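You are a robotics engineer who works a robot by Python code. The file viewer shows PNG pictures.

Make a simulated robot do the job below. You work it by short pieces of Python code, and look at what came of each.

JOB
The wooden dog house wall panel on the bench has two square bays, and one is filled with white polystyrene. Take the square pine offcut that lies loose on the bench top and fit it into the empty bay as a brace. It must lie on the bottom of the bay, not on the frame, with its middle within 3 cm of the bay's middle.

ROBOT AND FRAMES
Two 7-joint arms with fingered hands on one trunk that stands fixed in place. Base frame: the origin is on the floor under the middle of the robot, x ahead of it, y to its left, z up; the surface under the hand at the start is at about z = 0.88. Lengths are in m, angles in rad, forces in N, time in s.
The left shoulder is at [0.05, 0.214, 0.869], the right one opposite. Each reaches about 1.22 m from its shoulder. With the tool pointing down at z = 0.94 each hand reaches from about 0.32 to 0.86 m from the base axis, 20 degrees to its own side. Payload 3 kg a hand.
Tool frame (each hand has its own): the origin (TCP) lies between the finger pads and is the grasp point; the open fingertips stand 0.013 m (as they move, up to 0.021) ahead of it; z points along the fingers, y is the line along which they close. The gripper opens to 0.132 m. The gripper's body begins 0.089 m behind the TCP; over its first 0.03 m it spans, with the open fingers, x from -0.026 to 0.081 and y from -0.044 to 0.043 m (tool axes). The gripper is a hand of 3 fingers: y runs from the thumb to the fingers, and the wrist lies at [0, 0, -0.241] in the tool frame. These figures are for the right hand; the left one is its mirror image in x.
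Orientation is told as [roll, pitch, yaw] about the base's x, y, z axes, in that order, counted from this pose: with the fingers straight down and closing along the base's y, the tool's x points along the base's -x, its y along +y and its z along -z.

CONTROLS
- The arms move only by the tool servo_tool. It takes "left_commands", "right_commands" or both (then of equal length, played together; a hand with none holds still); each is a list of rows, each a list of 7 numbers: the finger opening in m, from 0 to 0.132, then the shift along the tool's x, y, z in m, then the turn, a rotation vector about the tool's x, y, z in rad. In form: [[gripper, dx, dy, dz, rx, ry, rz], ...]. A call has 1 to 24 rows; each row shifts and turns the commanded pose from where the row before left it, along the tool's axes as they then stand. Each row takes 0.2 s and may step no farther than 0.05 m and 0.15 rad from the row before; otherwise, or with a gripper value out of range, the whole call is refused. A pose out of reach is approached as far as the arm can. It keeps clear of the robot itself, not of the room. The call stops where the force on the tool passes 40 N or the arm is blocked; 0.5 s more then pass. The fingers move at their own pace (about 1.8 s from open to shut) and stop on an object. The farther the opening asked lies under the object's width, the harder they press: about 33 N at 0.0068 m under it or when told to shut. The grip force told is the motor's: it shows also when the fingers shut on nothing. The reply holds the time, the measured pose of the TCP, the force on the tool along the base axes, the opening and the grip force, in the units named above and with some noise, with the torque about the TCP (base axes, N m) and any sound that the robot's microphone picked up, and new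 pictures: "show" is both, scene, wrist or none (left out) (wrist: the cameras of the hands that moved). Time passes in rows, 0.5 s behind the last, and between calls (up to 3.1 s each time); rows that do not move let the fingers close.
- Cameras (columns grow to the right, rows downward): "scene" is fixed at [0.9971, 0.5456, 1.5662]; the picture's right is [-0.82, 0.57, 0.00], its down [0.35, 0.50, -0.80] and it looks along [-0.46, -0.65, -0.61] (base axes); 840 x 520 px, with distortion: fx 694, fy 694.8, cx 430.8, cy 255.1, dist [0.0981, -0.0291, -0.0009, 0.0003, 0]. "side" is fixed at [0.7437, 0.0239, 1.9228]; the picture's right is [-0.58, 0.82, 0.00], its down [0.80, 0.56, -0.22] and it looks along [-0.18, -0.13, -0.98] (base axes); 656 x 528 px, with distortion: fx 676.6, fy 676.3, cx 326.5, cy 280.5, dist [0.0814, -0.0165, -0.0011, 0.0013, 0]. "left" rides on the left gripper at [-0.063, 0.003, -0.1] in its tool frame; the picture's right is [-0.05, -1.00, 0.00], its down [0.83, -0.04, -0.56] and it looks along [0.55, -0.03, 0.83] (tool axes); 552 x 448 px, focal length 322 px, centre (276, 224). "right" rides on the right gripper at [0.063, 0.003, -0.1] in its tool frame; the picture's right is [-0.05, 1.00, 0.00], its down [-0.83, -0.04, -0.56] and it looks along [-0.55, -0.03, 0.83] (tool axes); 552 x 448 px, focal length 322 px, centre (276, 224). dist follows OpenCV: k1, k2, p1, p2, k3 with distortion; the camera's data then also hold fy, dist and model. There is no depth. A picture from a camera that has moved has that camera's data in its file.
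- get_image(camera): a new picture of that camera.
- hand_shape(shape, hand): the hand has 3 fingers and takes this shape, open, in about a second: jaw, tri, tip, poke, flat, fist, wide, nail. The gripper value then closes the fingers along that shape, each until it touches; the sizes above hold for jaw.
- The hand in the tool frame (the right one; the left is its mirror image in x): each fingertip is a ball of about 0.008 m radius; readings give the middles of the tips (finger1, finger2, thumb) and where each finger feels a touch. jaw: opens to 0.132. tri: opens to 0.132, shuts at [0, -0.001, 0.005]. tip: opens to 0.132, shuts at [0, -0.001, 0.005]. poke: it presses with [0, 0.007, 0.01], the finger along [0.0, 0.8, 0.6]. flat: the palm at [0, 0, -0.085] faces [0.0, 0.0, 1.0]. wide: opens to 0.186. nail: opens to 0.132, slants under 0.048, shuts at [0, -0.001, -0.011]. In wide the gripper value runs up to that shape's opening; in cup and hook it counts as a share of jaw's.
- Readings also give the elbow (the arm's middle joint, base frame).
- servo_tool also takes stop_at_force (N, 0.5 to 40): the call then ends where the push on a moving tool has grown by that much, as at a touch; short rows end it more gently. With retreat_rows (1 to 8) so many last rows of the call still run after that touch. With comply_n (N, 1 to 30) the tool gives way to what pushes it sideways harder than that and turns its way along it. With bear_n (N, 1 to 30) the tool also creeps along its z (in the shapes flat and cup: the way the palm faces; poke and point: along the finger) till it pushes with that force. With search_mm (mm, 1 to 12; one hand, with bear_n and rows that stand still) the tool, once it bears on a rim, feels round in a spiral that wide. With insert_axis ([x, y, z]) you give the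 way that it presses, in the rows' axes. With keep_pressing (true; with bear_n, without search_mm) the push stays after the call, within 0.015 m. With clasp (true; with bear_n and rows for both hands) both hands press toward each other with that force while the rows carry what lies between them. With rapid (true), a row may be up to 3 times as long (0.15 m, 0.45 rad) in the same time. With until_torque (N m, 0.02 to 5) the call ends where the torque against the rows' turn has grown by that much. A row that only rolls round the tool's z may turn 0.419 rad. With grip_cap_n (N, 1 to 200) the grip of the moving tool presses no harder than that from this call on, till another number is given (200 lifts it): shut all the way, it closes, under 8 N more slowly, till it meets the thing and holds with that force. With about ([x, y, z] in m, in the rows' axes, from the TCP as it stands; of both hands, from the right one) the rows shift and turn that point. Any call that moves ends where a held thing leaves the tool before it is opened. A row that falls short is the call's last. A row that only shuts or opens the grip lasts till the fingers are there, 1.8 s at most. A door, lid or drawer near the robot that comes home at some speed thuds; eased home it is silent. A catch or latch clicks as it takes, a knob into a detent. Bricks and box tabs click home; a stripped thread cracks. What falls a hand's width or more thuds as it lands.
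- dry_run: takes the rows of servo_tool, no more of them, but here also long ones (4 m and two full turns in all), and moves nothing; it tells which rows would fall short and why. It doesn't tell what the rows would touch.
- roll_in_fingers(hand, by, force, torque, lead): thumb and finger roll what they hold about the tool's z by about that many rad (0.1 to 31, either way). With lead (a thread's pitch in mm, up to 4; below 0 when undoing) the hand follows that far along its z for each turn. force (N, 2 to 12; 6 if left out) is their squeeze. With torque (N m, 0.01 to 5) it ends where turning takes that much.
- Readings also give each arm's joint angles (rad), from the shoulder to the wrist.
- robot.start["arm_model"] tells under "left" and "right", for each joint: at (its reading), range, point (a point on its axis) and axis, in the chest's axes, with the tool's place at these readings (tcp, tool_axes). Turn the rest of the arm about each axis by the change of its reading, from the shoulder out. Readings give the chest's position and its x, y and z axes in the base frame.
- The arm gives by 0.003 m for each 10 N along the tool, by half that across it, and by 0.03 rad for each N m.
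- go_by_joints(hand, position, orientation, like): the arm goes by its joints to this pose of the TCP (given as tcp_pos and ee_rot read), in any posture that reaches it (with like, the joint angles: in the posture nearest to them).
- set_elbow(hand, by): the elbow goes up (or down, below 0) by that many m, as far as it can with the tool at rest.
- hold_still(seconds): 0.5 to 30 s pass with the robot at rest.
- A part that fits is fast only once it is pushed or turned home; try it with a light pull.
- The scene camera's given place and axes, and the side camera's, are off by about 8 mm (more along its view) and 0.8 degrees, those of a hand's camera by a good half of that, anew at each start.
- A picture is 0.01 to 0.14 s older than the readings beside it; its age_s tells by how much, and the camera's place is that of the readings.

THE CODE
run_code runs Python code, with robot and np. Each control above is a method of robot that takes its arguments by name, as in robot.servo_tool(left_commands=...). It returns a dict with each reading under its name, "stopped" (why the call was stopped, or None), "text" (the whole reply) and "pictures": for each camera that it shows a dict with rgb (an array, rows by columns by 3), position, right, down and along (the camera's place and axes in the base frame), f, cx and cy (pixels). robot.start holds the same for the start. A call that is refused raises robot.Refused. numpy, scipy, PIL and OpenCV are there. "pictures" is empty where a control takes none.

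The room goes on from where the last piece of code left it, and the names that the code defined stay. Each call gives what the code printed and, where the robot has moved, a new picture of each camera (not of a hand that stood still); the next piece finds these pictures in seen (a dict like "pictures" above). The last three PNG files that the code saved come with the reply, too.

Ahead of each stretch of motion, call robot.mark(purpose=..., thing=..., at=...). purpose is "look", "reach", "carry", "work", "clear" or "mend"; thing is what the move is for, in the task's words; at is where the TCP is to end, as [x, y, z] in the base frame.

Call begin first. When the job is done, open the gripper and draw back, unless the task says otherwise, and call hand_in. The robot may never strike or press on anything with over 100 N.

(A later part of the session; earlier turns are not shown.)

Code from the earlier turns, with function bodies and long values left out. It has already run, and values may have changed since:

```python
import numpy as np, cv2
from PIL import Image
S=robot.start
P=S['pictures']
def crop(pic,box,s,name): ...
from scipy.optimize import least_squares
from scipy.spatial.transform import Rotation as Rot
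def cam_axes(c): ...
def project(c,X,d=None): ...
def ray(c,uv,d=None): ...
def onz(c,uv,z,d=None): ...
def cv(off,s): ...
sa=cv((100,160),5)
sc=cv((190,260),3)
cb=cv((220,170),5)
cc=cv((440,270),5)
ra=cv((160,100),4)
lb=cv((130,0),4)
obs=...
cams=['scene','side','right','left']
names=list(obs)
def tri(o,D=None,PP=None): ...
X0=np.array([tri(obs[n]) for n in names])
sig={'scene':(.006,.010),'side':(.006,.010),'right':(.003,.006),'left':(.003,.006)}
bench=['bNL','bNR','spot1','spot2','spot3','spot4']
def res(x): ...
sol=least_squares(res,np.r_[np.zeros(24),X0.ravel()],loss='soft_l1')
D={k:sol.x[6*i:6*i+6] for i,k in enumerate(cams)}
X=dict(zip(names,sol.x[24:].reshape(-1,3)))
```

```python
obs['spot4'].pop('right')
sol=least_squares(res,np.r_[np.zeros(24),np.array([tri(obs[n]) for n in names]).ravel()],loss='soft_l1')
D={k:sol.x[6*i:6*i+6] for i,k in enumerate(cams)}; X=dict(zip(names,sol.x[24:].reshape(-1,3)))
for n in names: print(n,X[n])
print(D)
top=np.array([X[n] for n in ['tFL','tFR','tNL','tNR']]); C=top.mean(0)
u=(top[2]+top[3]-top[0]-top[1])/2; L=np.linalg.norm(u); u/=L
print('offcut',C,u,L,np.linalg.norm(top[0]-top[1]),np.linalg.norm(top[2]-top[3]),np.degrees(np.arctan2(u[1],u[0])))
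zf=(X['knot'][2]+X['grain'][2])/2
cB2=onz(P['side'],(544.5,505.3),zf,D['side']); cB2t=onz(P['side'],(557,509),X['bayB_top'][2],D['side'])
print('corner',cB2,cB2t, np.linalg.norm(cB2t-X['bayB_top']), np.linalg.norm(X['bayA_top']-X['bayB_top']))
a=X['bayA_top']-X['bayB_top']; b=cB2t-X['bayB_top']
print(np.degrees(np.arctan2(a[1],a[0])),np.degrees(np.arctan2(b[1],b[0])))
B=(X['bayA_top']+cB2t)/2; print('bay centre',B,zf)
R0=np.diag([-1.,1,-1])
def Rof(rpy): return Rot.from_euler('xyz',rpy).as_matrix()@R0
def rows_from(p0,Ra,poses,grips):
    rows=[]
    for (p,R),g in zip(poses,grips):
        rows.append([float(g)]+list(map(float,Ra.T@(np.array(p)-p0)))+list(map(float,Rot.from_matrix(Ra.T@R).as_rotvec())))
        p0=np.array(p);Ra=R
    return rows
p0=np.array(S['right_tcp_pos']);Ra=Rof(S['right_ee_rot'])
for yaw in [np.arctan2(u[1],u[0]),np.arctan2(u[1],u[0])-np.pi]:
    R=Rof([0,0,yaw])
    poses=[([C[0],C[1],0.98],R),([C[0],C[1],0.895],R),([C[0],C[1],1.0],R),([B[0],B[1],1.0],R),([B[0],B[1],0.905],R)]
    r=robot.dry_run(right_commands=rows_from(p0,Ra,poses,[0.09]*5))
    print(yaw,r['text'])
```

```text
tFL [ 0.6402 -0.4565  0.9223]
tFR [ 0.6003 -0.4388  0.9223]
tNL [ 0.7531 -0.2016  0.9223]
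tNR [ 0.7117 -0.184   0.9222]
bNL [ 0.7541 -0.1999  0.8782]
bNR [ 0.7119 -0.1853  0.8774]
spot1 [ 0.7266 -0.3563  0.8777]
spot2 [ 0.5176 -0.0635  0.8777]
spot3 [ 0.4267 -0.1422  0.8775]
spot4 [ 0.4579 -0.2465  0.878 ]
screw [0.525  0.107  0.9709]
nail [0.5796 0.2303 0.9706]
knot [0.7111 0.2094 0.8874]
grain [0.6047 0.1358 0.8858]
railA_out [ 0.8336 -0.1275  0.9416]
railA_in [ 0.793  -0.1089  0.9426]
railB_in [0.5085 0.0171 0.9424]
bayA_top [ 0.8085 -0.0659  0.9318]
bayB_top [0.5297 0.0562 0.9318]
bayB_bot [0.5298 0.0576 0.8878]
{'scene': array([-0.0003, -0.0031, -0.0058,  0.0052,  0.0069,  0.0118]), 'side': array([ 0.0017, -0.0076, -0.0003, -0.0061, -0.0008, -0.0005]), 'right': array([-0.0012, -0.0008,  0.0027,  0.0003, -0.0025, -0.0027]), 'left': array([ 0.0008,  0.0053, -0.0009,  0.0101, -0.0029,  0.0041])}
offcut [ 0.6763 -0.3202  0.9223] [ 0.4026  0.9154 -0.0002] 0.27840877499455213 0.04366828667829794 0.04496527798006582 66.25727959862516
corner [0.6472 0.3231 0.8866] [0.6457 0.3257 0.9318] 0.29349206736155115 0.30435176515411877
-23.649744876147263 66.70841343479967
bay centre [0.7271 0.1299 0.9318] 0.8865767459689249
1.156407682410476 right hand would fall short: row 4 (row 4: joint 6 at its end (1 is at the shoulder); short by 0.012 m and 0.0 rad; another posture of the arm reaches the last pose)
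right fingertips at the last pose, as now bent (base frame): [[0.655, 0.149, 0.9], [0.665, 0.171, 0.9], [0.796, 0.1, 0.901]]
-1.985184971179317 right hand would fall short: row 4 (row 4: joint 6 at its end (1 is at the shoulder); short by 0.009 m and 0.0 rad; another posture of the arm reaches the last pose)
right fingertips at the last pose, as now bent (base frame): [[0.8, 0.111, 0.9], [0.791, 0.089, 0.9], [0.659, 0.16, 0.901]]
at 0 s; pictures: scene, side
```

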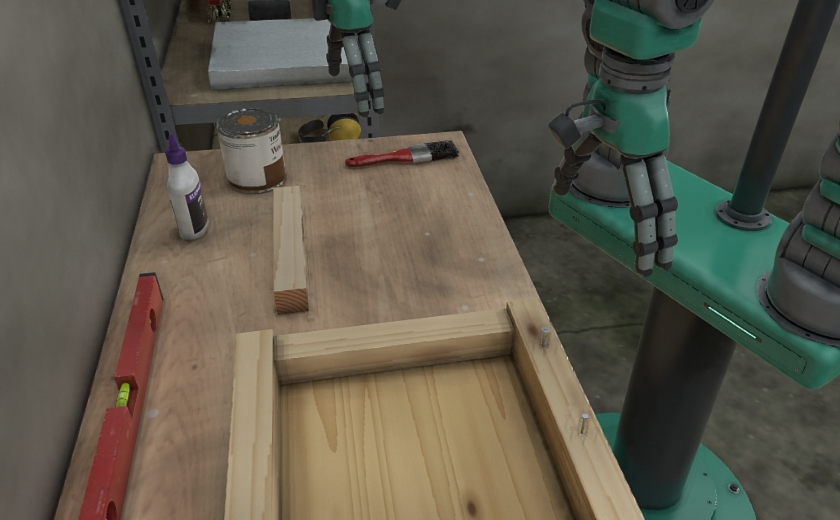

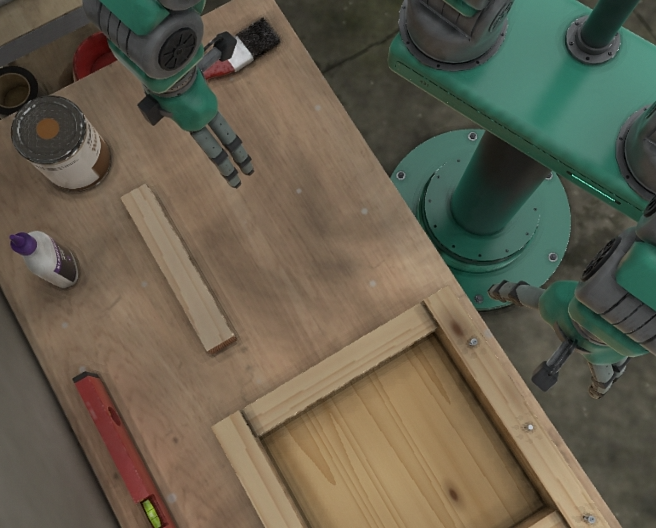

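```python
print(r.keys())
AM=S['arm_model']; chest=np.array(S['chest position'])
def fk(hand,q):
    m=AM[hand]; T=np.eye(4); pts=[]
    for i in range(7):
        a=np.array(m['axis'][i]); p=np.array(m['point'][i])
        pts.append((T@np.r_[p,1])[:3]+chest)
        Rr=Rot.from_rotvec(a*(q[i]-m['at'][i])).as_matrix(); Ti=np.eye(4);Ti[:3,:3]=Rr;Ti[:3,3]=p-Rr@p; T=T@Ti
    return (T@np.r_[m['tcp'],1])[:3]+chest, T[:3,:3]@np.array(m['tool_axes']).T, np.array(pts)
def ik(hand,p,R,q0):
    rg=np.array(AM[hand]['range'])
    def f(q):
        pp,RR,_=fk(hand,q); return np.r_[(pp-p)*100,Rot.from_matrix(RR@R.T).as_rotvec()*30,(q-q0)*np.array([1,3,2,4,1,3,1])*0.05]
    return least_squares(f,np.clip(q0,rg[:,0]+1e-3,rg[:,1]-1e-3),bounds=(rg[:,0],rg[:,1])).x
def segd(a,b,c,d):
    t=np.linspace(0,1,30)[:,None]; A=a+(b-a)*t; Bq=c+(d-c)*t
    return np.linalg.norm(A[:,None]-Bq[None],axis=2).min()
pl,Rl,ptl=fk('left',np.array(AM['left']['at']))
yawU=np.arctan2(u[1],u[0])
for yaw,sg in [(yawU,1),(yawU-np.pi,-1)]:
  for lean in [0,0.1,0.2]:
    R=Rof([0,-sg*lean,yaw])
    poses=[([C[0],C[1],0.98],R),([C[0],C[1],0.898],R),([C[0],C[1],1.0],R),([B[0],B[1],1.0],R),([B[0],B[1],0.907],R)]
    r=robot.dry_run(right_commands=rows_from(p0,Ra,poses,[0.09]*5))
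    print('yaw',round(yaw,2),'lean',lean,'z',R[:,2],r['text'][:200])
    q=np.array(AM['right']['at'])
    q=ik('right',p0,Rof([0,0,(yaw-0.136)/2]),q)
    for p,RR in poses:
        q=ik('right',np.array(p),RR,q); pp,_,pts=fk('right',q)
        ch=list(pts)+[pp]; cl=list(ptl)+[pl]
        dm=min(segd(ch[i],ch[i+1],cl[j],cl[j+1]) for i in range(2,7) for j in range(2,7))
        th=pl+Rl@np.array([0,-0.075,0]); dth=min(segd(ch[i],ch[i+1],th,th+[0,0.02,0.08]) for i in range(2,7))
        print('   ',q.round(2),(pp-p).round(3),'elbow',pts[3].round(2),'wrist',pts[5].round(2),'dist',round(dm,3),round(dth,3))
```

```text
dict_keys(['stopped', 'text', 'right hand would fall short', 'right fingertips at the last pose, as now bent (base frame)', 'pictures'])
yaw 1.16 lean 0 z [ 0.  0. -1.] right hand would fall short: row 4 (row 4: joint 6 at its end (1 is at the shoulder); short by 0.012 m and 0.0 rad; another posture of the arm reaches the last pose)
right fingertips at the last pose,
    [-0.    0.25  0.12  0.19 -0.17  0.54 -2.89] [-0.  0. -0.] elbow [ 0.43 -0.28  1.32] wrist [ 0.68 -0.32  1.22] dist 0.432 0.39
    [-0.01  0.28  0.13  0.21 -0.17  0.48 -2.89] [ 0. -0.  0.] elbow [ 0.45 -0.28  1.27] wrist [ 0.68 -0.32  1.14] dist 0.435 0.379
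    [ 0.    0.24  0.11  0.18 -0.17  0.56 -2.9 ] [-0.  0. -0.] elbow [ 0.43 -0.28  1.32] wrist [ 0.68 -0.32  1.24] dist 0.431 0.392
    [-0.51  0.35  0.02 -0.02 -0.02  0.68 -2.26] [-0.032 -0.016 -0.008] elbow [ 0.44 -0.01  1.19] wrist [0.67 0.1  1.23] dist 0.121 0.074
    [-0.51  0.4   0.02 -0.03 -0.01  0.66 -2.26] [-0.027 -0.014 -0.002] elbow [ 0.45 -0.01  1.13] wrist [0.68 0.11 1.15] dist 0.122 0.06
yaw 1.16 lean 0.1 z [ 0.0402  0.0914 -0.995 ] every row is in reach
right fingertips at the last pose, as now bent (base frame): [[0.655, 0.149, 0.901], [0.665, 0.171, 0.903], [0.797, 0.1, 0.903]]
    [ 0.01  0.24  0.15  0.2  -0.12  0.53 -2.94] [-0.  0.  0.] elbow [ 0.43 -0.3   1.32] wrist [ 0.67 -0.34  1.22] dist 0.433 0.408
    [ 0.    0.28  0.16  0.21 -0.12  0.47 -2.96] [ 0. -0.  0.] elbow [ 0.45 -0.3   1.28] wrist [ 0.67 -0.34  1.14] dist 0.435 0.396
    [ 0.01  0.23  0.14  0.19 -0.12  0.55 -2.94] [-0.  0. -0.] elbow [ 0.42 -0.3   1.33] wrist [ 0.67 -0.34  1.24] dist 0.432 0.409
    [-0.49  0.36  0.03 -0.03  0.05  0.68 -2.26] [-0.023 -0.011 -0.005] elbow [ 0.45 -0.02  1.18] wrist [0.68 0.09 1.23] dist 0.136 0.087
    [-0.49  0.4   0.03 -0.03  0.05  0.64 -2.27] [-0.017 -0.008 -0.001] elbow [ 0.45 -0.02  1.13] wrist [0.69 0.09 1.14] dist 0.136 0.075
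yaw 1.16 lean 0.2 z [ 0.08    0.1819 -0.9801] every row is in reach
right fingertips at the last pose, as now bent (base frame): [[0.656, 0.15, 0.9], [0.665, 0.171, 0.904], [0.797, 0.1, 0.903]]
    [ 0.03  0.24  0.18  0.2  -0.07  0.52 -3.  ] [-0.  0.  0.] elbow [ 0.42 -0.32  1.32] wrist [ 0.66 -0.36  1.22] dist 0.434 0.422
    [ 0.05  0.28  0.16  0.22 -0.03  0.46 -3.  ] [0.    0.002 0.001] elbow [ 0.44 -0.32  1.28] wrist [ 0.66 -0.36  1.14] dist 0.441 0.411
    [ 0.07  0.23  0.14  0.2  -0.02  0.53 -2.99] [-0.  0. -0.] elbow [ 0.42 -0.32  1.33] wrist [ 0.66 -0.36  1.24] dist 0.438 0.426
    [-0.47  0.36  0.04 -0.03  0.11  0.66 -2.26] [-0.013 -0.006 -0.003] elbow [ 0.45 -0.04  1.18] wrist [0.69 0.08 1.23] dist 0.151 0.102
    [-0.47  0.41  0.04 -0.03  0.12  0.62 -2.28] [-0.007 -0.003 -0.   ] elbow [ 0.46 -0.03  1.13] wrist [0.7  0.08 1.14] dist 0.152 0.09
yaw -1.99 lean 0 z [ 0.  0. -1.] right hand would fall short: row 4 (row 4: joint 6 at its end (1 is at the shoulder); short by 0.011 m and 0.0 rad; another posture of the arm reaches the last pose)
right fingertips at the last pose,
    [ 0.11  0.25  0.03  0.19 -0.05  0.54  0.25] [-0. -0.  0.] elbow [ 0.43 -0.28  1.32] wrist [ 0.68 -0.32  1.22] dist 0.444 0.394
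    [ 0.11  0.29  0.04  0.21 -0.05  0.48  0.25] [ 0. -0.  0.] elbow [ 0.46 -0.28  1.28] wrist [ 0.68 -0.32  1.14] dist 0.444 0.384
    [ 0.11  0.24  0.03  0.19 -0.05  0.56  0.25] [-0.  0. -0.] elbow [ 0.43 -0.28  1.33] wrist [ 0.68 -0.32  1.24] dist 0.444 0.396
    [-0.51  0.35  0.02 -0.02 -0.02  0.68  0.88] [-0.032 -0.016 -0.008] elbow [ 0.44 -0.01  1.19] wrist [0.67 0.1  1.23] dist 0.121 0.074
    [-0.51  0.4   0.02 -0.03 -0.01  0.66  0.88] [-0.027 -0.014 -0.002] elbow [ 0.45 -0.01  1.13] wrist [0.68 0.11 1.15] dist 0.121 0.06
yaw -1.99 lean 0.1 z [ 0.0402  0.0914 -0.995 ] every row is in reach
right fingertips at the last pose, as now bent (base frame): [[0.8, 0.112, 0.903], [0.791, 0.09, 0.901], [0.659, 0.16, 0.903]]
    [0.14 0.24 0.05 0.2  0.02 0.52 0.2 ] [-0. -0.  0.] elbow [ 0.43 -0.3   1.32] wrist [ 0.67 -0.34  1.22] dist 0.448 0.413
    [0.14 0.28 0.06 0.22 0.02 0.47 0.19] [ 0. -0.  0.] elbow [ 0.45 -0.31  1.28] wrist [ 0.67 -0.34  1.14] dist 0.453 0.402
    [0.14 0.24 0.05 0.2  0.02 0.54 0.21] [-0.  0. -0.] elbow [ 0.42 -0.3   1.33] wrist [ 0.67 -0.34  1.24] dist 0.447 0.414
    [-0.49  0.36  0.03 -0.03  0.05  0.68  0.88] [-0.023 -0.011 -0.005] elbow [ 0.45 -0.02  1.18] wrist [0.68 0.09 1.23] dist 0.136 0.087
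    [-0.49  0.4   0.03 -0.03  0.05  0.64  0.88] [-0.017 -0.008 -0.001] elbow [ 0.45 -0.02  1.13] wrist [0.69 0.09 1.14] dist 0.136 0.074
yaw -1.99 lean 0.2 z [ 0.08    0.1819 -0.9801] every row is in reach
right fingertips at the last pose, as now bent (base frame): [[0.801, 0.112, 0.904], [0.791, 0.09, 0.9], [0.659, 0.161, 0.903]]
    [0.17 0.24 0.08 0.21 0.08 0.51 0.14] [-0. -0.  0.] elbow [ 0.42 -0.32  1.32] wrist [ 0.66 -0.36  1.22] dist 0.45 0.429
    [0.16 0.28 0.08 0.23 0.09 0.45 0.11] [ 0. -0.  0.] elbow [ 0.44 -0.33  1.28] wrist [ 0.66 -0.36  1.13] dist 0.455 0.419
    [0.17 0.23 0.07 0.2  0.09 0.53 0.15] [-0.  0. -0.] elbow [ 0.42 -0.32  1.33] wrist [ 0.66 -0.36  1.24] dist 0.449 0.431
    [-0.47  0.36  0.04 -0.03  0.11  0.66  0.88] [-0.013 -0.006 -0.003] elbow [ 0.45 -0.04  1.18] wrist [0.69 0.08 1.23] dist 0.151 0.102
    [-0.47  0.41  0.04 -0.03  0.12  0.62  0.86] [-0.007 -0.003 -0.   ] elbow [ 0.46 -0.03  1.13] wrist [0.7  0.08 1.14] dist 0.152 0.09
at 0 s; pictures: scene, side
```

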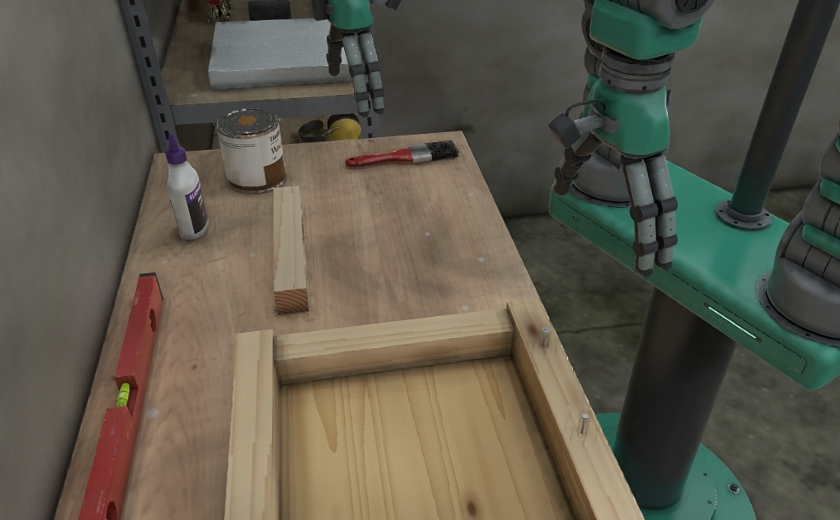

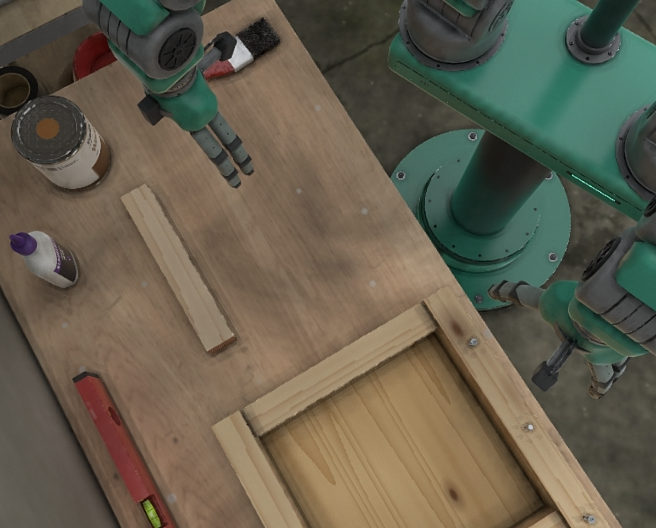

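```python
from scipy.spatial.transform import Slerp
def prof(n,ramp=3):
    w=np.array([min(1,(i+0.7)/ramp,(n-i-0.3)/ramp) for i in range(n)]); return np.cumsum(w)/w.sum()
def bez(ctrl,s):
    ctrl=np.array(ctrl,float); t=np.linspace(0,1,400)
    def ev(t):
        c=ctrl.copy()
        while len(c)>1: c=c[:-1]*(1-t)+c[1:]*t
        return c[0]
    pts=np.array([ev(x) for x in t]); d=np.r_[0,np.cumsum(np.linalg.norm(np.diff(pts,axis=0),axis=1))]
    return np.array([ev(np.interp(x*d[-1],d,t)) for x in s])
def path(ctrl,Ra,Rb,n,g0,g1,ramp=3):
    s=prof(n,ramp); ps=bez(ctrl,s); sl=Slerp([0,1],Rot.from_matrix([Ra,Rb]))
    return rows_from(np.array(ctrl[0],float),Ra,[(p,sl(min(x,1)).as_matrix()) for p,x in zip(ps,s)],[g0+(g1-g0)*x for x in s])
def chk(rows):
    a=np.array(rows); print('max step',np.linalg.norm(a[:,1:4],axis=1).max().round(4),np.linalg.norm(a[:,4:],axis=1).max().round(3),len(rows))
LEAN=0.12
Rg=Rof([0,-LEAN,yawU]); G=np.array([C[0],C[1],0.905])
pre=G-Rg[:,2]*0.075
rows=path([p0,[pre[0]-0.02,pre[1],1.07],pre],Ra,Rg,12,0.1319,0.085); chk(rows)
d=robot.dry_run(right_commands=rows); print(d['text'])
if 'every row is in reach' in d['text']:
    robot.mark(purpose='reach',thing='square pine offcut',at=[float(v) for v in G])
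    r=robot.servo_tool(right_commands=rows,show='both'); print(r['text']); print(pre)
```

```text
max step 0.0225 0.138 12
every row is in reach
right fingertips at the last pose, as now bent (base frame): [[0.601, -0.309, 0.973], [0.611, -0.287, 0.976], [0.743, -0.358, 0.975]]
time_s: 2.9
left_tcp_pos: [0.511, 0.156, 1.1609]
left_ee_rot: [0.002, -0.001, -0.136]
left_wrist_force: [-0.3, -0.4, -0.1]
left_ft_torque: [0.02, 0.0, -0.02]
left_grip_width: 0.1319
left_grip_force: 0.1
left_shape: jaw
left_fingertips: [[-0.0123, 0.0744, 0.0051], [0.0116, 0.0738, 0.0051], [0.0, -0.0749, 0.0037]]
left_joint angles: [-0.019, 0.059, -0.066, 0.314, 0.131, 0.569, 1.496]
left_elbow: [0.2596, 0.1702, 1.4776]
right_tcp_pos: [0.6759, -0.3273, 0.9786]
right_ee_rot: [0.0, -0.12, 1.159]
right_wrist_force: [-0.3, 0.2, 0.2]
right_ft_torque: [0.0, -0.01, -0.03]
right_grip_width: 0.0803
right_grip_force: 0.0
right_shape: jaw
right_fingertips: [[0.012, 0.0456, 0.0061], [-0.012, 0.0446, 0.0059], [-0.0003, -0.0454, 0.0037]]
right_joint angles: [-0.11, 0.211, 0.258, 0.25, -0.293, 0.473, -2.908]
right_elbow: [0.4277, -0.3264, 1.3436]
right joints allow a turn about the tool's z of: [5.934, 0.0]
chest position: [0.0006, 0.0003, 0.9537]
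chest axes: [[1.0, 0.0, 0.0], [0.0, 1.0, 0.0], [0.0, 0.0, 1.0]]
[ 0.6727 -0.3284  0.9795]
at 3 s; pictures: scene, right, side
```

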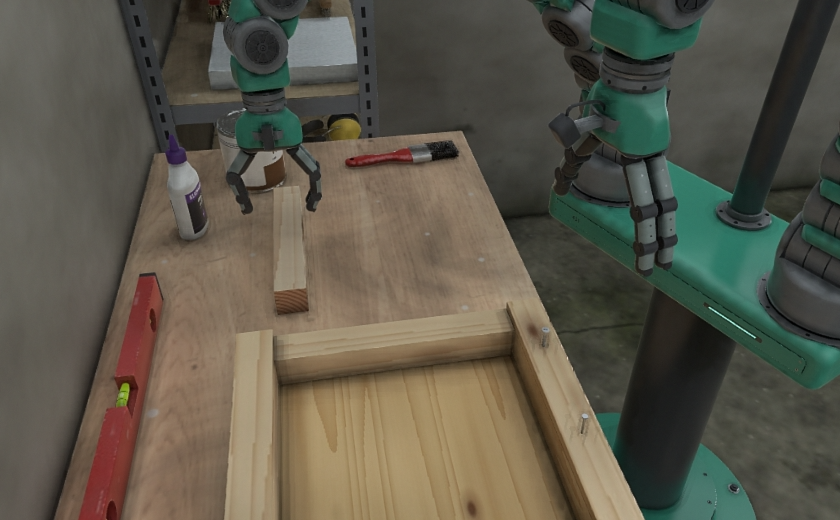

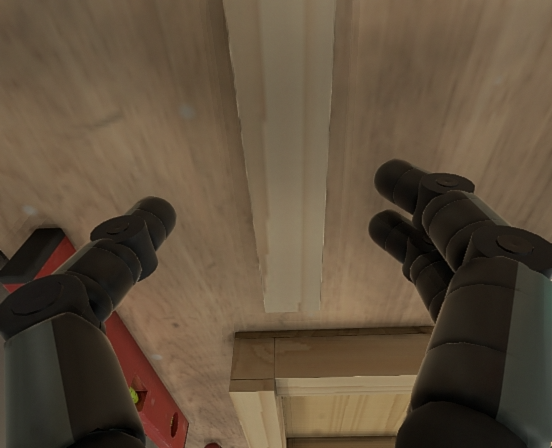

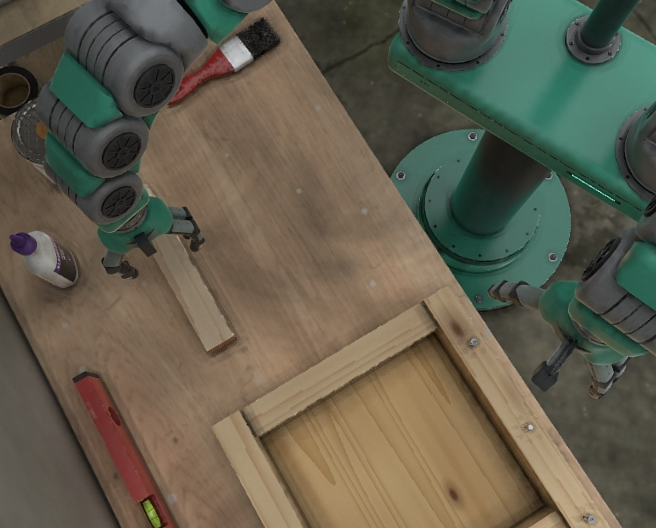

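```python
P1=dict(seen); r1=r
print({k:v for k,v in P1['right'].items() if k!='rgb'})
def overlay(pic,segs,name,s=3,d=None,box=None):
    im=cv2.resize(pic['rgb'],None,fx=s,fy=s,interpolation=cv2.INTER_CUBIC).copy()
    for a,b,col in segs:
        t=np.linspace(0,1,30)[:,None]; pts=np.array(a)+(np.array(b)-np.array(a))*t
        ok=((pts-pic['position'])@np.array(pic['along']))>0.03
        if ok.sum()<2: continue
        uv=(project(pic,pts[ok],d)+0.5)*s
        cv2.polylines(im,[np.round(uv*16).astype(np.int32)],False,col,1,cv2.LINE_AA,4)
    if box: im=im[box[1]*s:box[3]*s,box[0]*s:box[2]*s]
    Image.fromarray(im).save(name)
def loop(pts,col): return [(pts[i],pts[(i+1)%len(pts)],col) for i in range(len(pts))]
cA2t=X['bayA_top']+cB2t-X['bayB_top']
segs=loop([X['tFL'],X['tFR'],X['tNR'],X['tNL']],(255,0,0))+loop([X['bayA_top'],X['bayB_top'],cB2t,cA2t],(0,0,255))+[(X['railA_out'],X['railA_in'],(0,255,0))]
overlay(P1['right'],segs,'a.png',3)
crop(P1['right'],(200,280,440,448),6,'b.png')
for n in ['tNL','tNR','spot1','railA_out','railA_in','bayA_top']: print(n,project(P1['right'],X[n]))
```

```text
{'position': array([ 0.6423, -0.3941,  1.0719]), 'right': array([-0.8948,  0.4465,  0.0073]), 'down': array([0.343 , 0.6766, 0.6516]), 'along': array([ 0.2859,  0.5855, -0.7586]), 'f': 322.2, 'cx': 276.0, 'cy': 224.0, 'age_s': 0.097}
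tNL [[258.1795 312.4255]]
tNR [[314.477 310.023]]
spot1 [[176.1898 104.0889]]
railA_out [[220.7823 391.6102]]
railA_in [[267.1645 391.7941]]
bayA_top [[273.0377 398.9084]]
at 3 s; pictures: a.png, b.png
```

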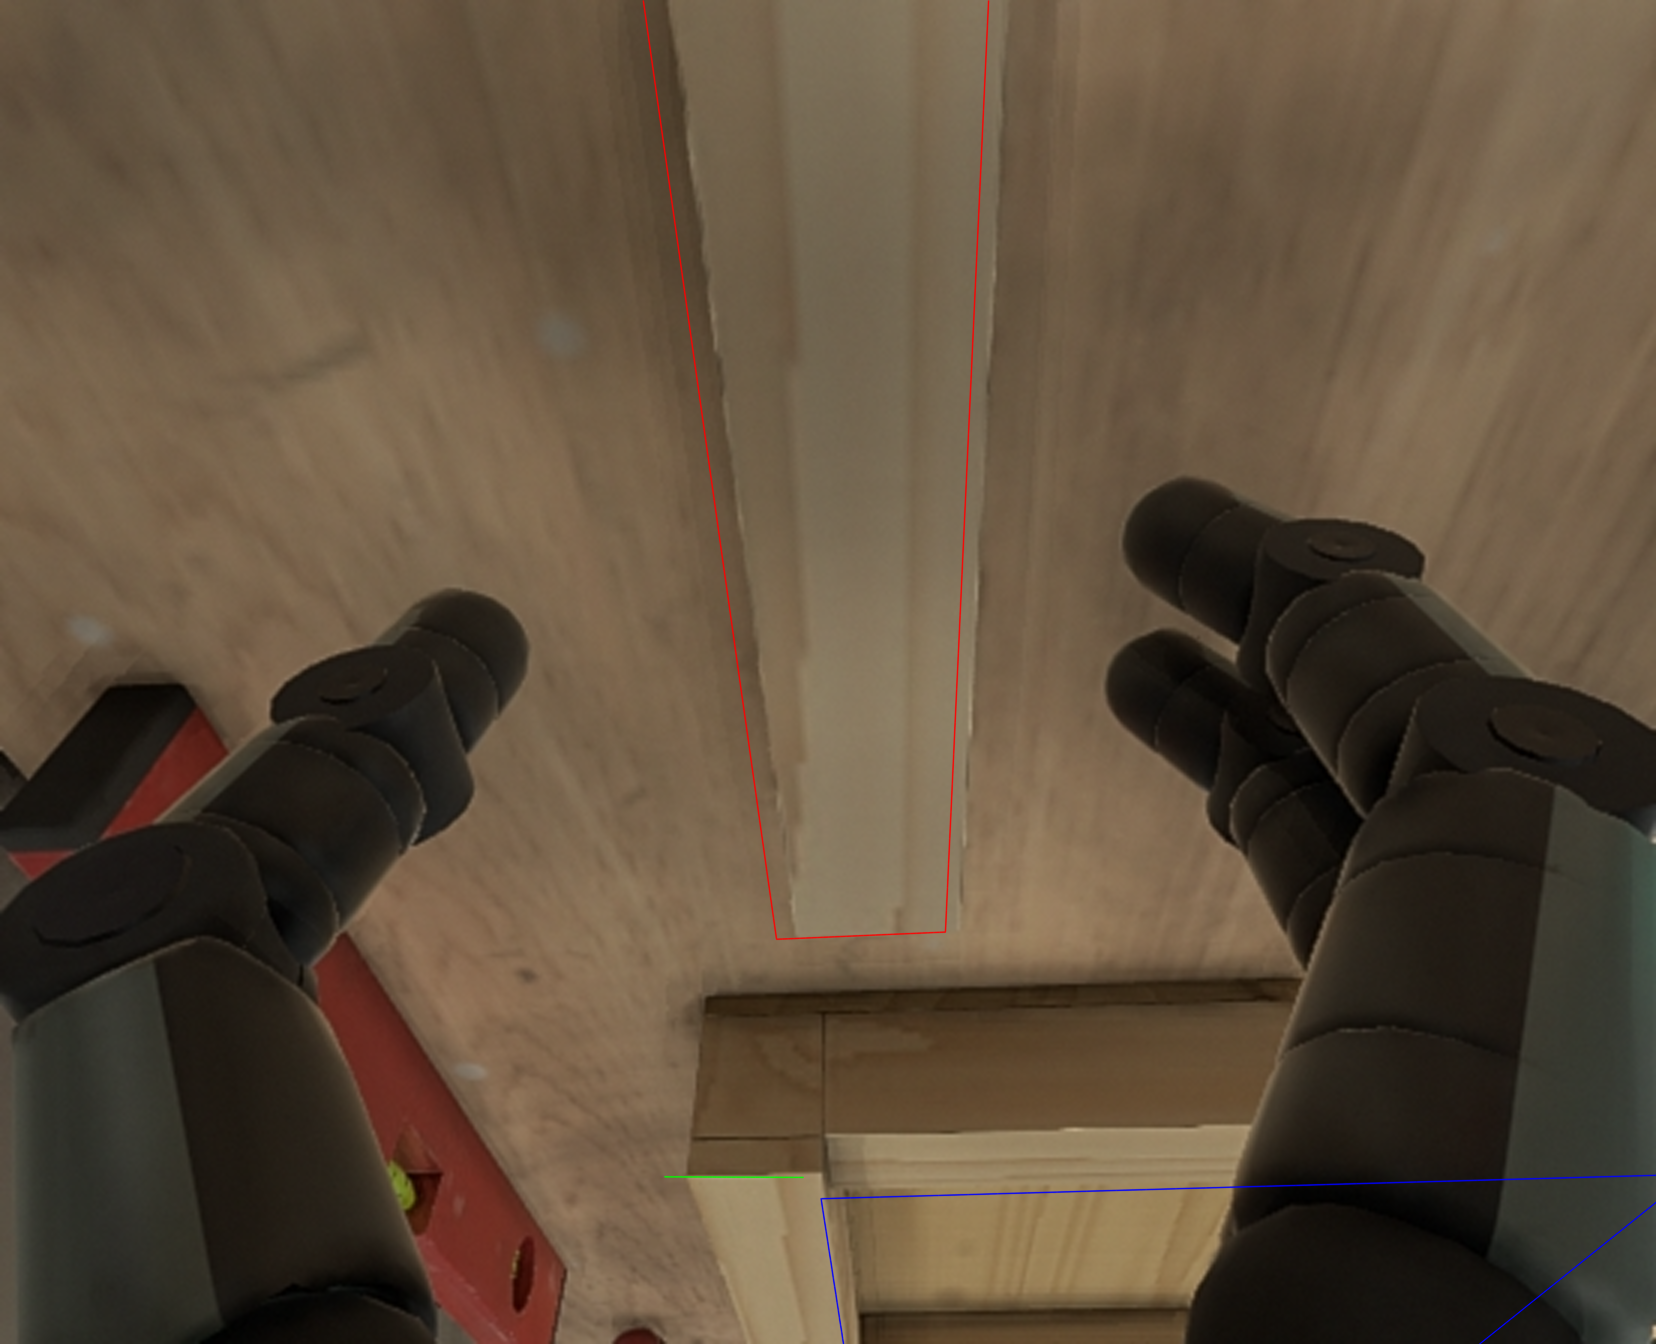

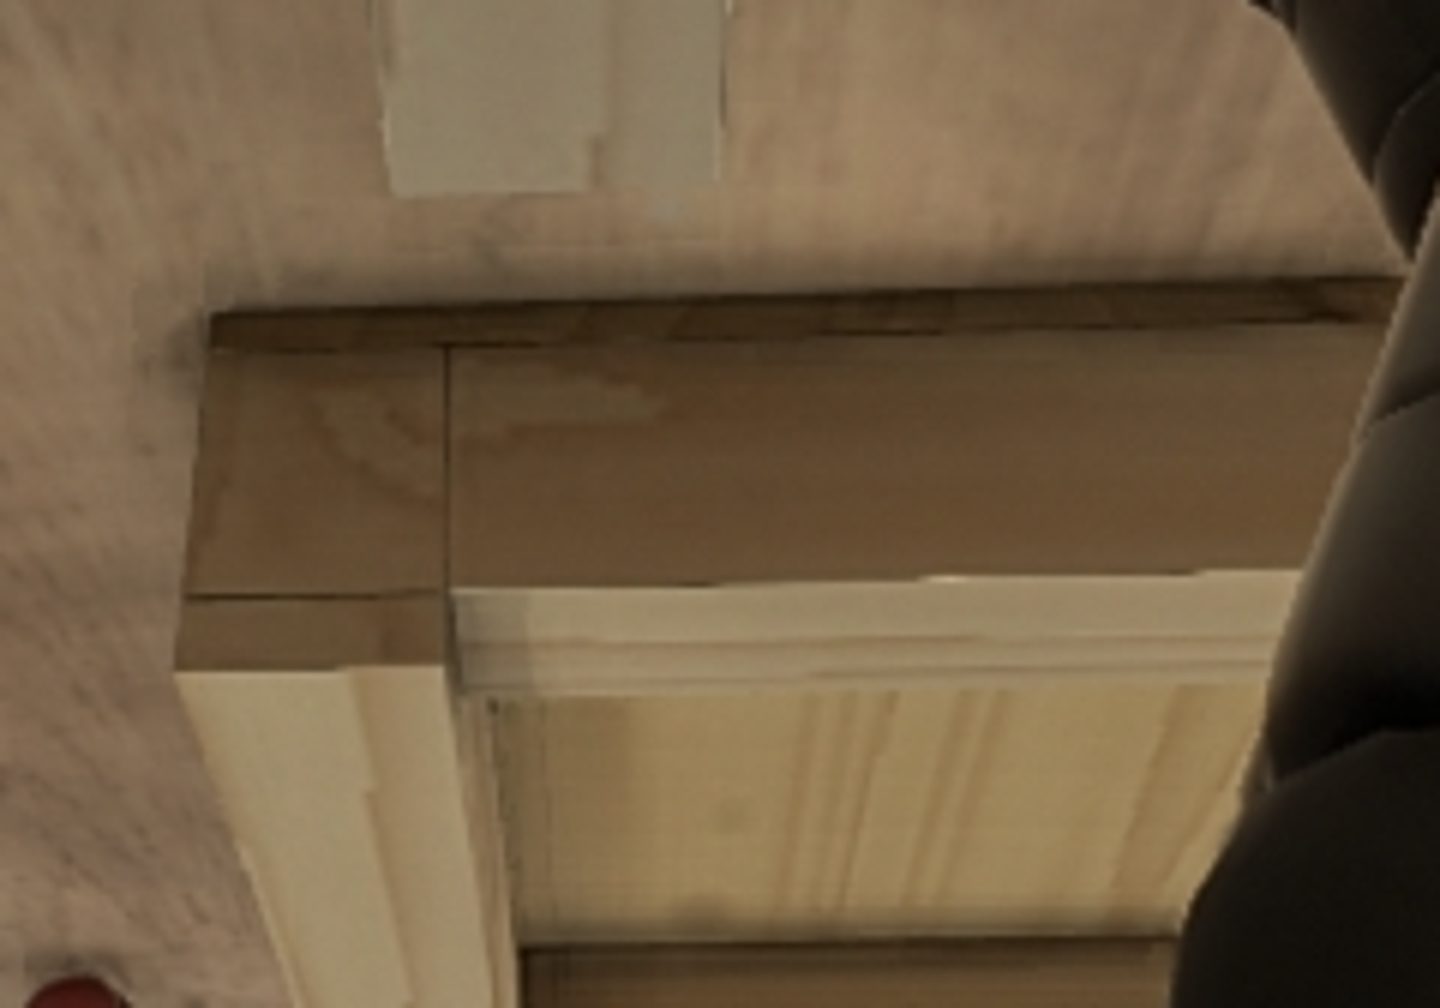

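```python
h=cv((200,280),6); h3=cv((0,0),3)
PP=dict(P); PP['right1']=P1['right']
new={'tNL':h(392,196),'tNR':h(719,185),'spot1':h3(558,336),'railA_out':h(174,672),'railA_in':h(444,664),'bayA_top':h(468,702)}
for n,uv in new.items(): obs[n]['right1']=uv
obs['spot5']={'right1':h3(470,1072),'scene':(154,413)}
names=list(obs)
Rt={'right':Rof(S['right_ee_rot']),'right1':Rof(r1['right_ee_rot'])}
tips_t=np.array(r1['right_fingertips']); tips_w=np.array(r1['right_tcp_pos'])+tips_t@Rt['right1'].T
print('tips',project(P1['right'],tips_w)*3+1.5)
def Dall(x):
    D={k:x[6*i:6*i+6] for i,k in enumerate(cams)}
    m=D['right'].copy()
    D['right']=np.r_[Rt['right']@m[:3],Rt['right']@m[3:]]+x[24:30]
    D['right1']=np.r_[Rt['right1']@m[:3],Rt['right1']@m[3:]]+x[30:36]
    return D
bench=['bNL','bNR','spot1','spot2','spot3','spot4','spot5']
def res2(x):
    D=Dall(x); X=x[36:].reshape(-1,3); r=[]
    for n,Xi in zip(names,X):
        for k,uv in obs[n].items(): r+=list((project(PP[k],Xi,D[k])[0]-uv)/0.7)
    for i,k in enumerate(cams): r+=list(x[6*i:6*i+3]/sig[k][0])+list(x[6*i+3:6*i+6]/sig[k][1])
    r+=list(x[24:36]/np.array([.0007]*3+[.002]*3+[.0007]*3+[.002]*3))
    z=np.array([X[names.index(n),2] for n in bench]); r+=list((z-z.mean())/0.001)
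    z=np.array([X[names.index(n),2] for n in ['tFL','tFR','tNL','tNR']]); r+=list((z-z.mean())/0.0005)
    return np.array(r)
sol=least_squares(res2,np.r_[np.zeros(36),np.array([tri(obs[n],None,PP) for n in names]).ravel()],loss='soft_l1')
D=Dall(sol.x); X=dict(zip(names,sol.x[36:].reshape(-1,3))); mount=sol.x[12:18]
for n in names: print(n,X[n],[np.round(project(PP[k],X[n],D[k])[0]-uv,1) for k,uv in obs[n].items()])
print(D,mount)
print('tips',project(P1['right'],tips_w,D['right1'])*3+1.5)
top=np.array([X[n] for n in ['tFL','tFR','tNL','tNR']]); C=top.mean(0)
u=(top[2]+top[3]-top[0]-top[1])/2; L=np.linalg.norm(u); u/=L
print('offcut',C,u,L,np.degrees(np.arctan2(u[1],u[0])))
zf=(X['knot'][2]+X['grain'][2])/2
cB2=onz(P['side'],(544.5,505.3),zf,D['side']); cB2t=onz(P['side'],(557,509),X['bayB_top'][2],D['side'])
cA2=onz(P1['right'],h(522,948),zf,D['right1']); cB2h=onz(P1['right'],h(1170,936),zf,D['right1'])
print(zf,cB2,cB2t,cA2,cB2h)
a=X['bayA_top']-X['bayB_top']; a[2]=0; a/=np.linalg.norm(a); ub=np.array([-a[1],a[0],0])
print('ub',ub,np.degrees(np.arctan2(ub[1],ub[0])))
for nm,p in [('A',X['bayA_top']),('Bbot',X['bayB_bot']),('B2',cB2),('B2t',cB2t),('A2',cA2),('B2h',cB2h)]: print(nm,(p-X['bayB_top'])@a,(p-X['bayB_top'])@ub)
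```

```text
tips [[1194.0617  512.7086]
 [1158.7877  678.4928]
 [ 468.9293  643.0817]]
tFL [ 0.6365 -0.4555  0.9224] [array([-0.1, -0.1]), array([-0.2, -0.2]), array([ 0.2, -0.2])]
tFR [ 0.5965 -0.4377  0.9224] [array([0.3, 0. ]), array([-0.1,  0.1]), array([-0.1,  0.1])]
tNL [ 0.75   -0.2004  0.9223] [array([ 0.4, -0.2]), array([-0.4,  0. ]), array([-0.2, -0.3]), array([-0.1,  0.3])]
tNR [ 0.7089 -0.1825  0.9224] [array([-0.6,  0.6]), array([-0.1, -0.3]), array([ 0.2, -0.4]), array([ 0.2, -0.1])]
bNL [ 0.751  -0.1987  0.8783] [array([-0.1, -0.5]), array([-0.1,  0.8])]
bNR [ 0.7089 -0.1839  0.8776] [array([ 0. , -0.8]), array([0.1, 0.3]), array([0.1, 0.6])]
spot1 [ 0.7235 -0.355   0.878 ] [array([0.6, 0.1]), array([-0.3,  0.1]), array([-0.1,  0.4]), array([ 0.1, -0.2])]
spot2 [ 0.5148 -0.0618  0.8777] [array([0.1, 0. ]), array([ 0.1, -0. ]), array([ 0.1, -0.1])]
spot3 [ 0.4236 -0.1404  0.8775] [array([0.5, 0. ]), array([-0.2, -0.3]), array([ 0. , -0.1])]
spot4 [ 0.4544 -0.2448  0.8781] [array([-1.5,  0.1]), array([1.7, 0.3])]
screw [0.5227 0.1089 0.9712] [array([0.8, 0.1]), array([0.1, 0.2]), array([ 0.5, -0.1])]
nail [0.5775 0.232  0.9708] [array([-0.1, -0.1]), array([-0.2,  0. ]), array([-0.2,  0.1])]
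knot [0.7088 0.2107 0.8874] [array([ 0.1, -0. ]), array([-0.1,  0. ])]
grain [0.6023 0.1373 0.8858] [array([ 0.4, -0.2]), array([-0.3,  0. ])]
railA_out [ 0.8304 -0.1254  0.9429] [array([0. , 0.3]), array([ 0.7, -0.2]), array([-0.4, -0.1])]
railA_in [ 0.7899 -0.1074  0.943 ] [array([ 0.2, -0.2]), array([0.1, 0. ]), array([-0.3,  0. ])]
railB_in [0.506  0.019  0.9427] [array([-0.5,  0.1]), array([-0.4, -0.6]), array([-0.6,  0.1])]
bayA_top [ 0.806  -0.0653  0.9318] [array([-1.6,  0.3]), array([0.6, 0. ]), array([0.2, 0. ])]
bayB_top [0.5271 0.058  0.9321] [array([ 0.2, -0.1]), array([-0.1,  0. ])]
bayB_bot [0.5271 0.0594 0.8878] [array([-0.8,  0.3]), array([ 0.7, -0.1])]
spot5 [ 0.9482 -0.1191  0.8774] [array([0.1, 0.1]), array([-0.1, -0.1])]
{'scene': array([-0.0021, -0.0022, -0.0053,  0.0051,  0.0064,  0.0097]), 'side': array([ 0.0006, -0.0039, -0.0005, -0.0083,  0.0006, -0.0023]), 'right': array([-0.0058,  0.0006,  0.0032,  0.001 , -0.0047, -0.005 ]), 'left': array([-0.0008,  0.007 , -0.0008,  0.0104, -0.0006,  0.0024]), 'right1': array([-0.0021, -0.006 ,  0.0026,  0.005 , -0.0001, -0.0058])} [ 0.0058 -0.0003 -0.0032 -0.0014 -0.0044  0.0052]
tips [[1183.5721  538.1769]
 [1151.655   693.8102]
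 [ 493.4868  664.7969]]
offcut [ 0.673  -0.319   0.9224] [ 0.4048  0.9144 -0.    ] 0.2790089052708165 66.11974415874299
0.8866084666399874 [0.6451 0.3244 0.8866] [0.6437 0.3271 0.9321] [0.9268 0.2124 0.8866] [0.7504 0.2966 0.8866]
ub [0.4043 0.9146 0.    ] 66.14969208528039
A 0.30495008162522325 3.46975234494965e-18
Bbot -0.0005478353708021454 0.001252108243803981
B2 0.0001708393388682776 0.29140672802196643
B2t -0.0022015952045492293 0.29324138276142747
A2 0.30310347599745646 0.3028691443650422
B2h 0.10766386719561384 0.30851826179607983
at 3 s; pictures: none, as the robot has not moved
```

```python
yawU=np.arctan2(ub[1],ub[0])
Rg=Rof([0,-LEAN,yawU]); G=np.array([C[0],C[1],0.9055])
pc=np.array(r1['right_tcp_pos']); Rc=Rof(r1['right_ee_rot'])
rows=path([pc,G-Rg[:,2]*0.035,G],Rc,Rg,6,0.085,0.072,ramp=2); chk(rows)
rows+=[[0.0,0,0,0,0,0,0]]
d=robot.dry_run(right_commands=rows); print(d['text'])
if 'every row is in reach' in d['text']:
    robot.mark(purpose='reach',thing='square pine offcut',at=[float(v) for v in G])
    r=robot.servo_tool(right_commands=rows,show='both'); print(r['stopped']); print('\n'.join(l for l in r['text'].split('\n') if not l.startswith('left'))); print(G)
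```

```text
max step 0.0168 0.001 6
every row is in reach
right fingertips at the last pose, as now bent (base frame): [[0.625, -0.312, 0.899], [0.635, -0.29, 0.902], [0.713, -0.338, 0.902]]
None
time_s: 6.2
right_tcp_pos: [0.6702, -0.3195, 0.9077]
right_ee_rot: [0.0, -0.121, 1.157]
right_wrist_force: [0.8, -0.1, 0.3]
right_ft_torque: [-0.01, 0.02, -0.01]
right_grip_width: 0.0397
right_grip_force: 32.7
right_shape: jaw
right_fingertips: [[0.012, 0.0269, 0.0052], [-0.0114, 0.027, 0.0049], [0.0006, -0.0282, 0.0032]]
right_touch: [[0.0114, 0.0217, 0.0054], [-0.012, 0.0222, 0.0049], [0.0003, -0.023, 0.0035]]
right_joint angles: [-0.086, 0.222, 0.267, 0.298, -0.314, 0.401, -2.882]
right_elbow: [0.4374, -0.3338, 1.3118]
right joints allow a turn about the tool's z of: [6.109, -0.175]
chest position: [0.0006, 0.0003, 0.9537]
chest axes: [[1.0, 0.0, 0.0], [0.0, 1.0, 0.0], [0.0, 0.0, 1.0]]
[ 0.673  -0.319   0.9055]
at 6 s; pictures: scene, right, side
```

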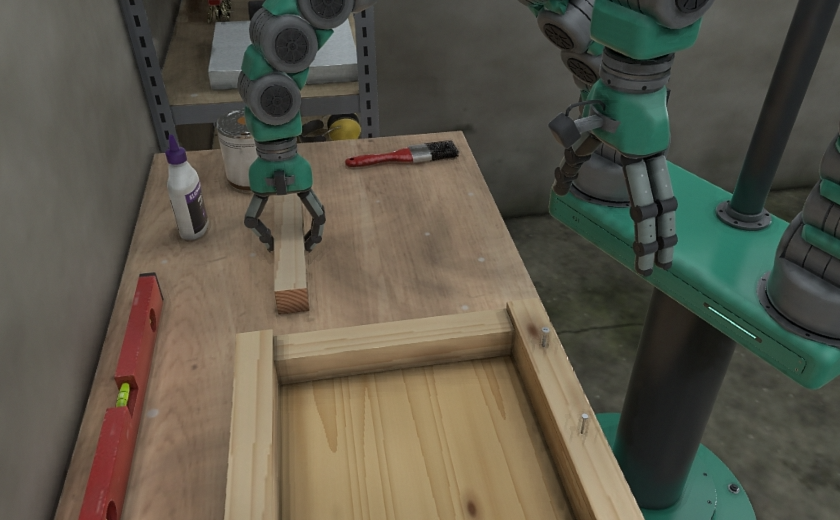

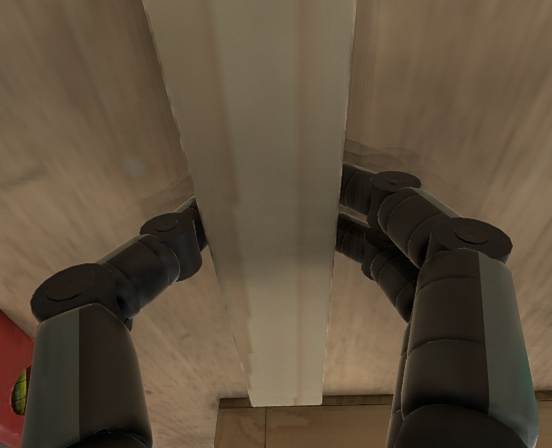

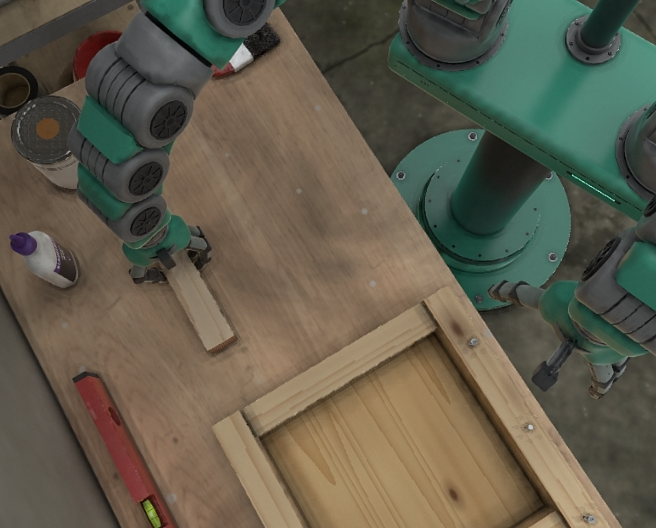

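```python
P2=dict(seen); r2=r
pc=np.array(r2['right_tcp_pos']); Rc=Rof(r2['right_ee_rot'])
off=pc-np.array([C[0],C[1],pc[2]])
Bc=X['bayB_top']+a*0.1525+ub*0.148
H=np.array([Bc[0],Bc[1],0.982])+ub*(off@ub)
n=20
ctrl=[pc,pc+[0,0,0.13],pc+[0,0.03,0.13],[H[0]-0.02,H[1]-0.16,1.02],[H[0],H[1]-0.02,1.03],H]
pts=bez(ctrl,prof(n,4))
for p in pts: print(p.round(3),'front end u',round((p-X['bayB_top'])@ub+0.141,3),'a',round((p-X['bayB_top'])@a,3),'bottom',round(p[2]-0.03,3))
rows=path(ctrl,Rc,Rc,n,0,0,ramp=4); chk(rows)
pl=np.array(r2['left_tcp_pos']); Rl=Rof(r2['left_ee_rot'])
lrows=path([pl,pl+[-0.02,0.12,0]],Rl,Rl,12,0.1319,0.1319)+[[0.1319,0,0,0,0,0,0]]*(n-12)
d=robot.dry_run(right_commands=rows,left_commands=lrows); print(d['text']); print(H)
```

```text
[ 0.67  -0.319  0.913] front end u -0.146 a 0.283 bottom 0.883
[ 0.67  -0.319  0.927] front end u -0.146 a 0.283 bottom 0.897
[ 0.67  -0.317  0.949] front end u -0.144 a 0.283 bottom 0.919
[ 0.671 -0.308  0.978] front end u -0.136 a 0.28 bottom 0.948
[ 0.673 -0.286  1.002] front end u -0.114 a 0.273 bottom 0.972
[ 0.677 -0.256  1.014] front end u -0.085 a 0.264 bottom 0.984
[ 0.681 -0.224  1.02 ] front end u -0.055 a 0.255 bottom 0.99
[ 0.685 -0.191  1.023] front end u -0.023 a 0.245 bottom 0.993
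[ 0.689 -0.159  1.025] front end u 0.008 a 0.236 bottom 0.995
[ 0.693 -0.126  1.025] front end u 0.039 a 0.227 bottom 0.995
[ 0.698 -0.094  1.025] front end u 0.071 a 0.217 bottom 0.995
[ 0.702 -0.061  1.024] front end u 0.102 a 0.208 bottom 0.994
[ 0.706 -0.029  1.022] front end u 0.134 a 0.199 bottom 0.992
[0.71  0.003 1.02 ] front end u 0.165 a 0.19 bottom 0.99
[0.715 0.036 1.017] front end u 0.196 a 0.181 bottom 0.987
[0.719 0.068 1.012] front end u 0.228 a 0.171 bottom 0.982
[0.723 0.097 1.005] front end u 0.256 a 0.163 bottom 0.975
[0.725 0.117 0.996] front end u 0.275 a 0.157 bottom 0.966
[0.726 0.127 0.987] front end u 0.285 a 0.154 bottom 0.957
[0.726 0.13  0.982] front end u 0.287 a 0.152 bottom 0.952
max step 0.0328 0.0 20
every row is in reach
left fingertips at the last pose, as now bent (base frame): [[0.512, 0.348, 1.156], [0.488, 0.351, 1.156], [0.48, 0.202, 1.157]]
right fingertips at the last pose, as now bent (base frame): [[0.699, 0.13, 0.974], [0.709, 0.152, 0.977], [0.754, 0.119, 0.978]]
[0.7258 0.1302 0.982 ]
at 6 s; pictures: scene, side
```

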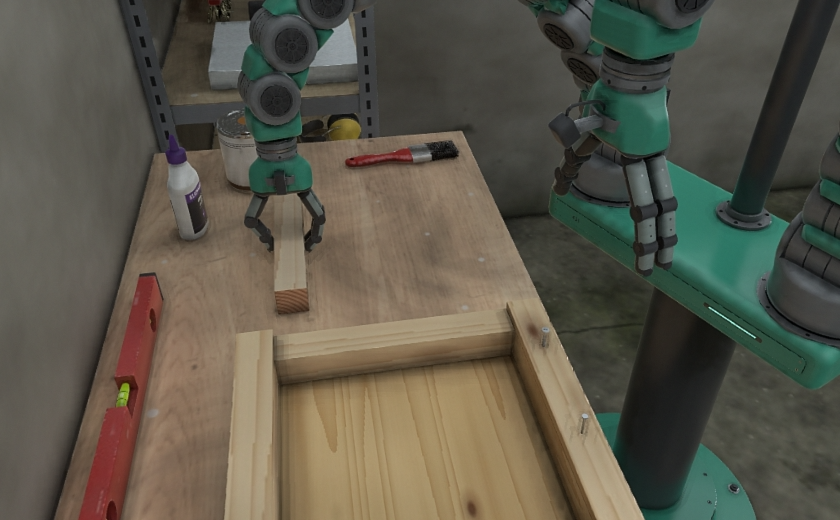

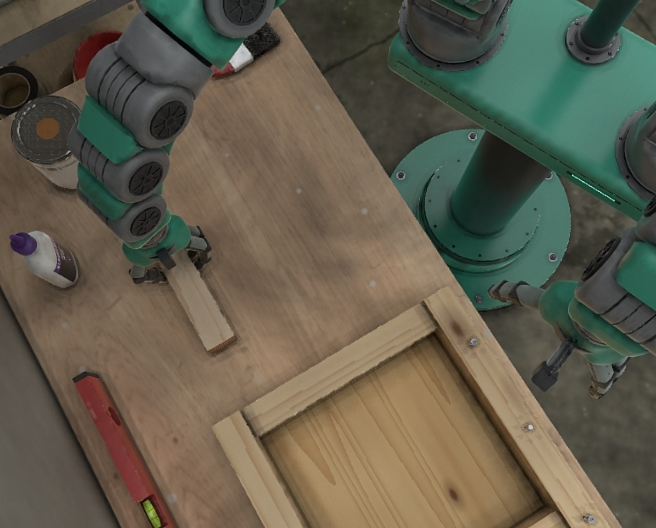

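```python
robot.mark(purpose='carry',thing='square pine offcut',at=[float(H[0]),float(H[1]),0.917])
r=robot.servo_tool(right_commands=rows,left_commands=lrows,show='both'); print(r['stopped']); print(r['text'])
```

```text
None
time_s: 10.5
left_tcp_pos: [0.4899, 0.2774, 1.1602]
left_ee_rot: [0.002, -0.001, -0.136]
left_wrist_force: [0.2, -0.2, 0.3]
left_ft_torque: [-0.01, -0.01, -0.06]
left_grip_width: 0.1319
left_grip_force: 0.2
left_shape: jaw
left_fingertips: [[-0.0123, 0.0744, 0.0051], [0.0116, 0.0738, 0.0051], [0.0, -0.0749, 0.0037]]
left_joint angles: [0.126, 0.044, 0.01, 0.332, -0.021, 0.56, 1.306]
left_elbow: [0.2419, 0.2426, 1.4857]
right_tcp_pos: [0.7293, 0.1288, 0.9793]
right_ee_rot: [0.0, -0.121, 1.157]
right_wrist_force: [0.5, 0.6, -3.0]
right_ft_torque: [0.02, 0.01, 0.0]
right_grip_width: 0.0395
right_grip_force: 33.4
right_shape: jaw
right_fingertips: [[0.012, 0.0269, 0.0052], [-0.0114, 0.027, 0.0049], [0.0006, -0.0282, 0.0032]]
right_touch: [[0.0126, 0.0221, 0.0047], [-0.0107, 0.0227, 0.0055], [-0.0001, -0.0234, 0.003]]
right_joint angles: [-0.485, 0.349, 0.035, 0.08, 0.047, 0.562, -2.297]
right_elbow: [0.4853, -0.0084, 1.2758]
left joints allow a turn about the tool's z of: [4.712, -2.094]
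right joints allow a turn about the tool's z of: [5.411, -0.698]
chest position: [0.0006, 0.0003, 0.9537]
chest axes: [[1.0, 0.0, 0.0], [0.0, 1.0, 0.0], [0.0, 0.0, 1.0]]
at 11 s; pictures: scene, right, left, side
```

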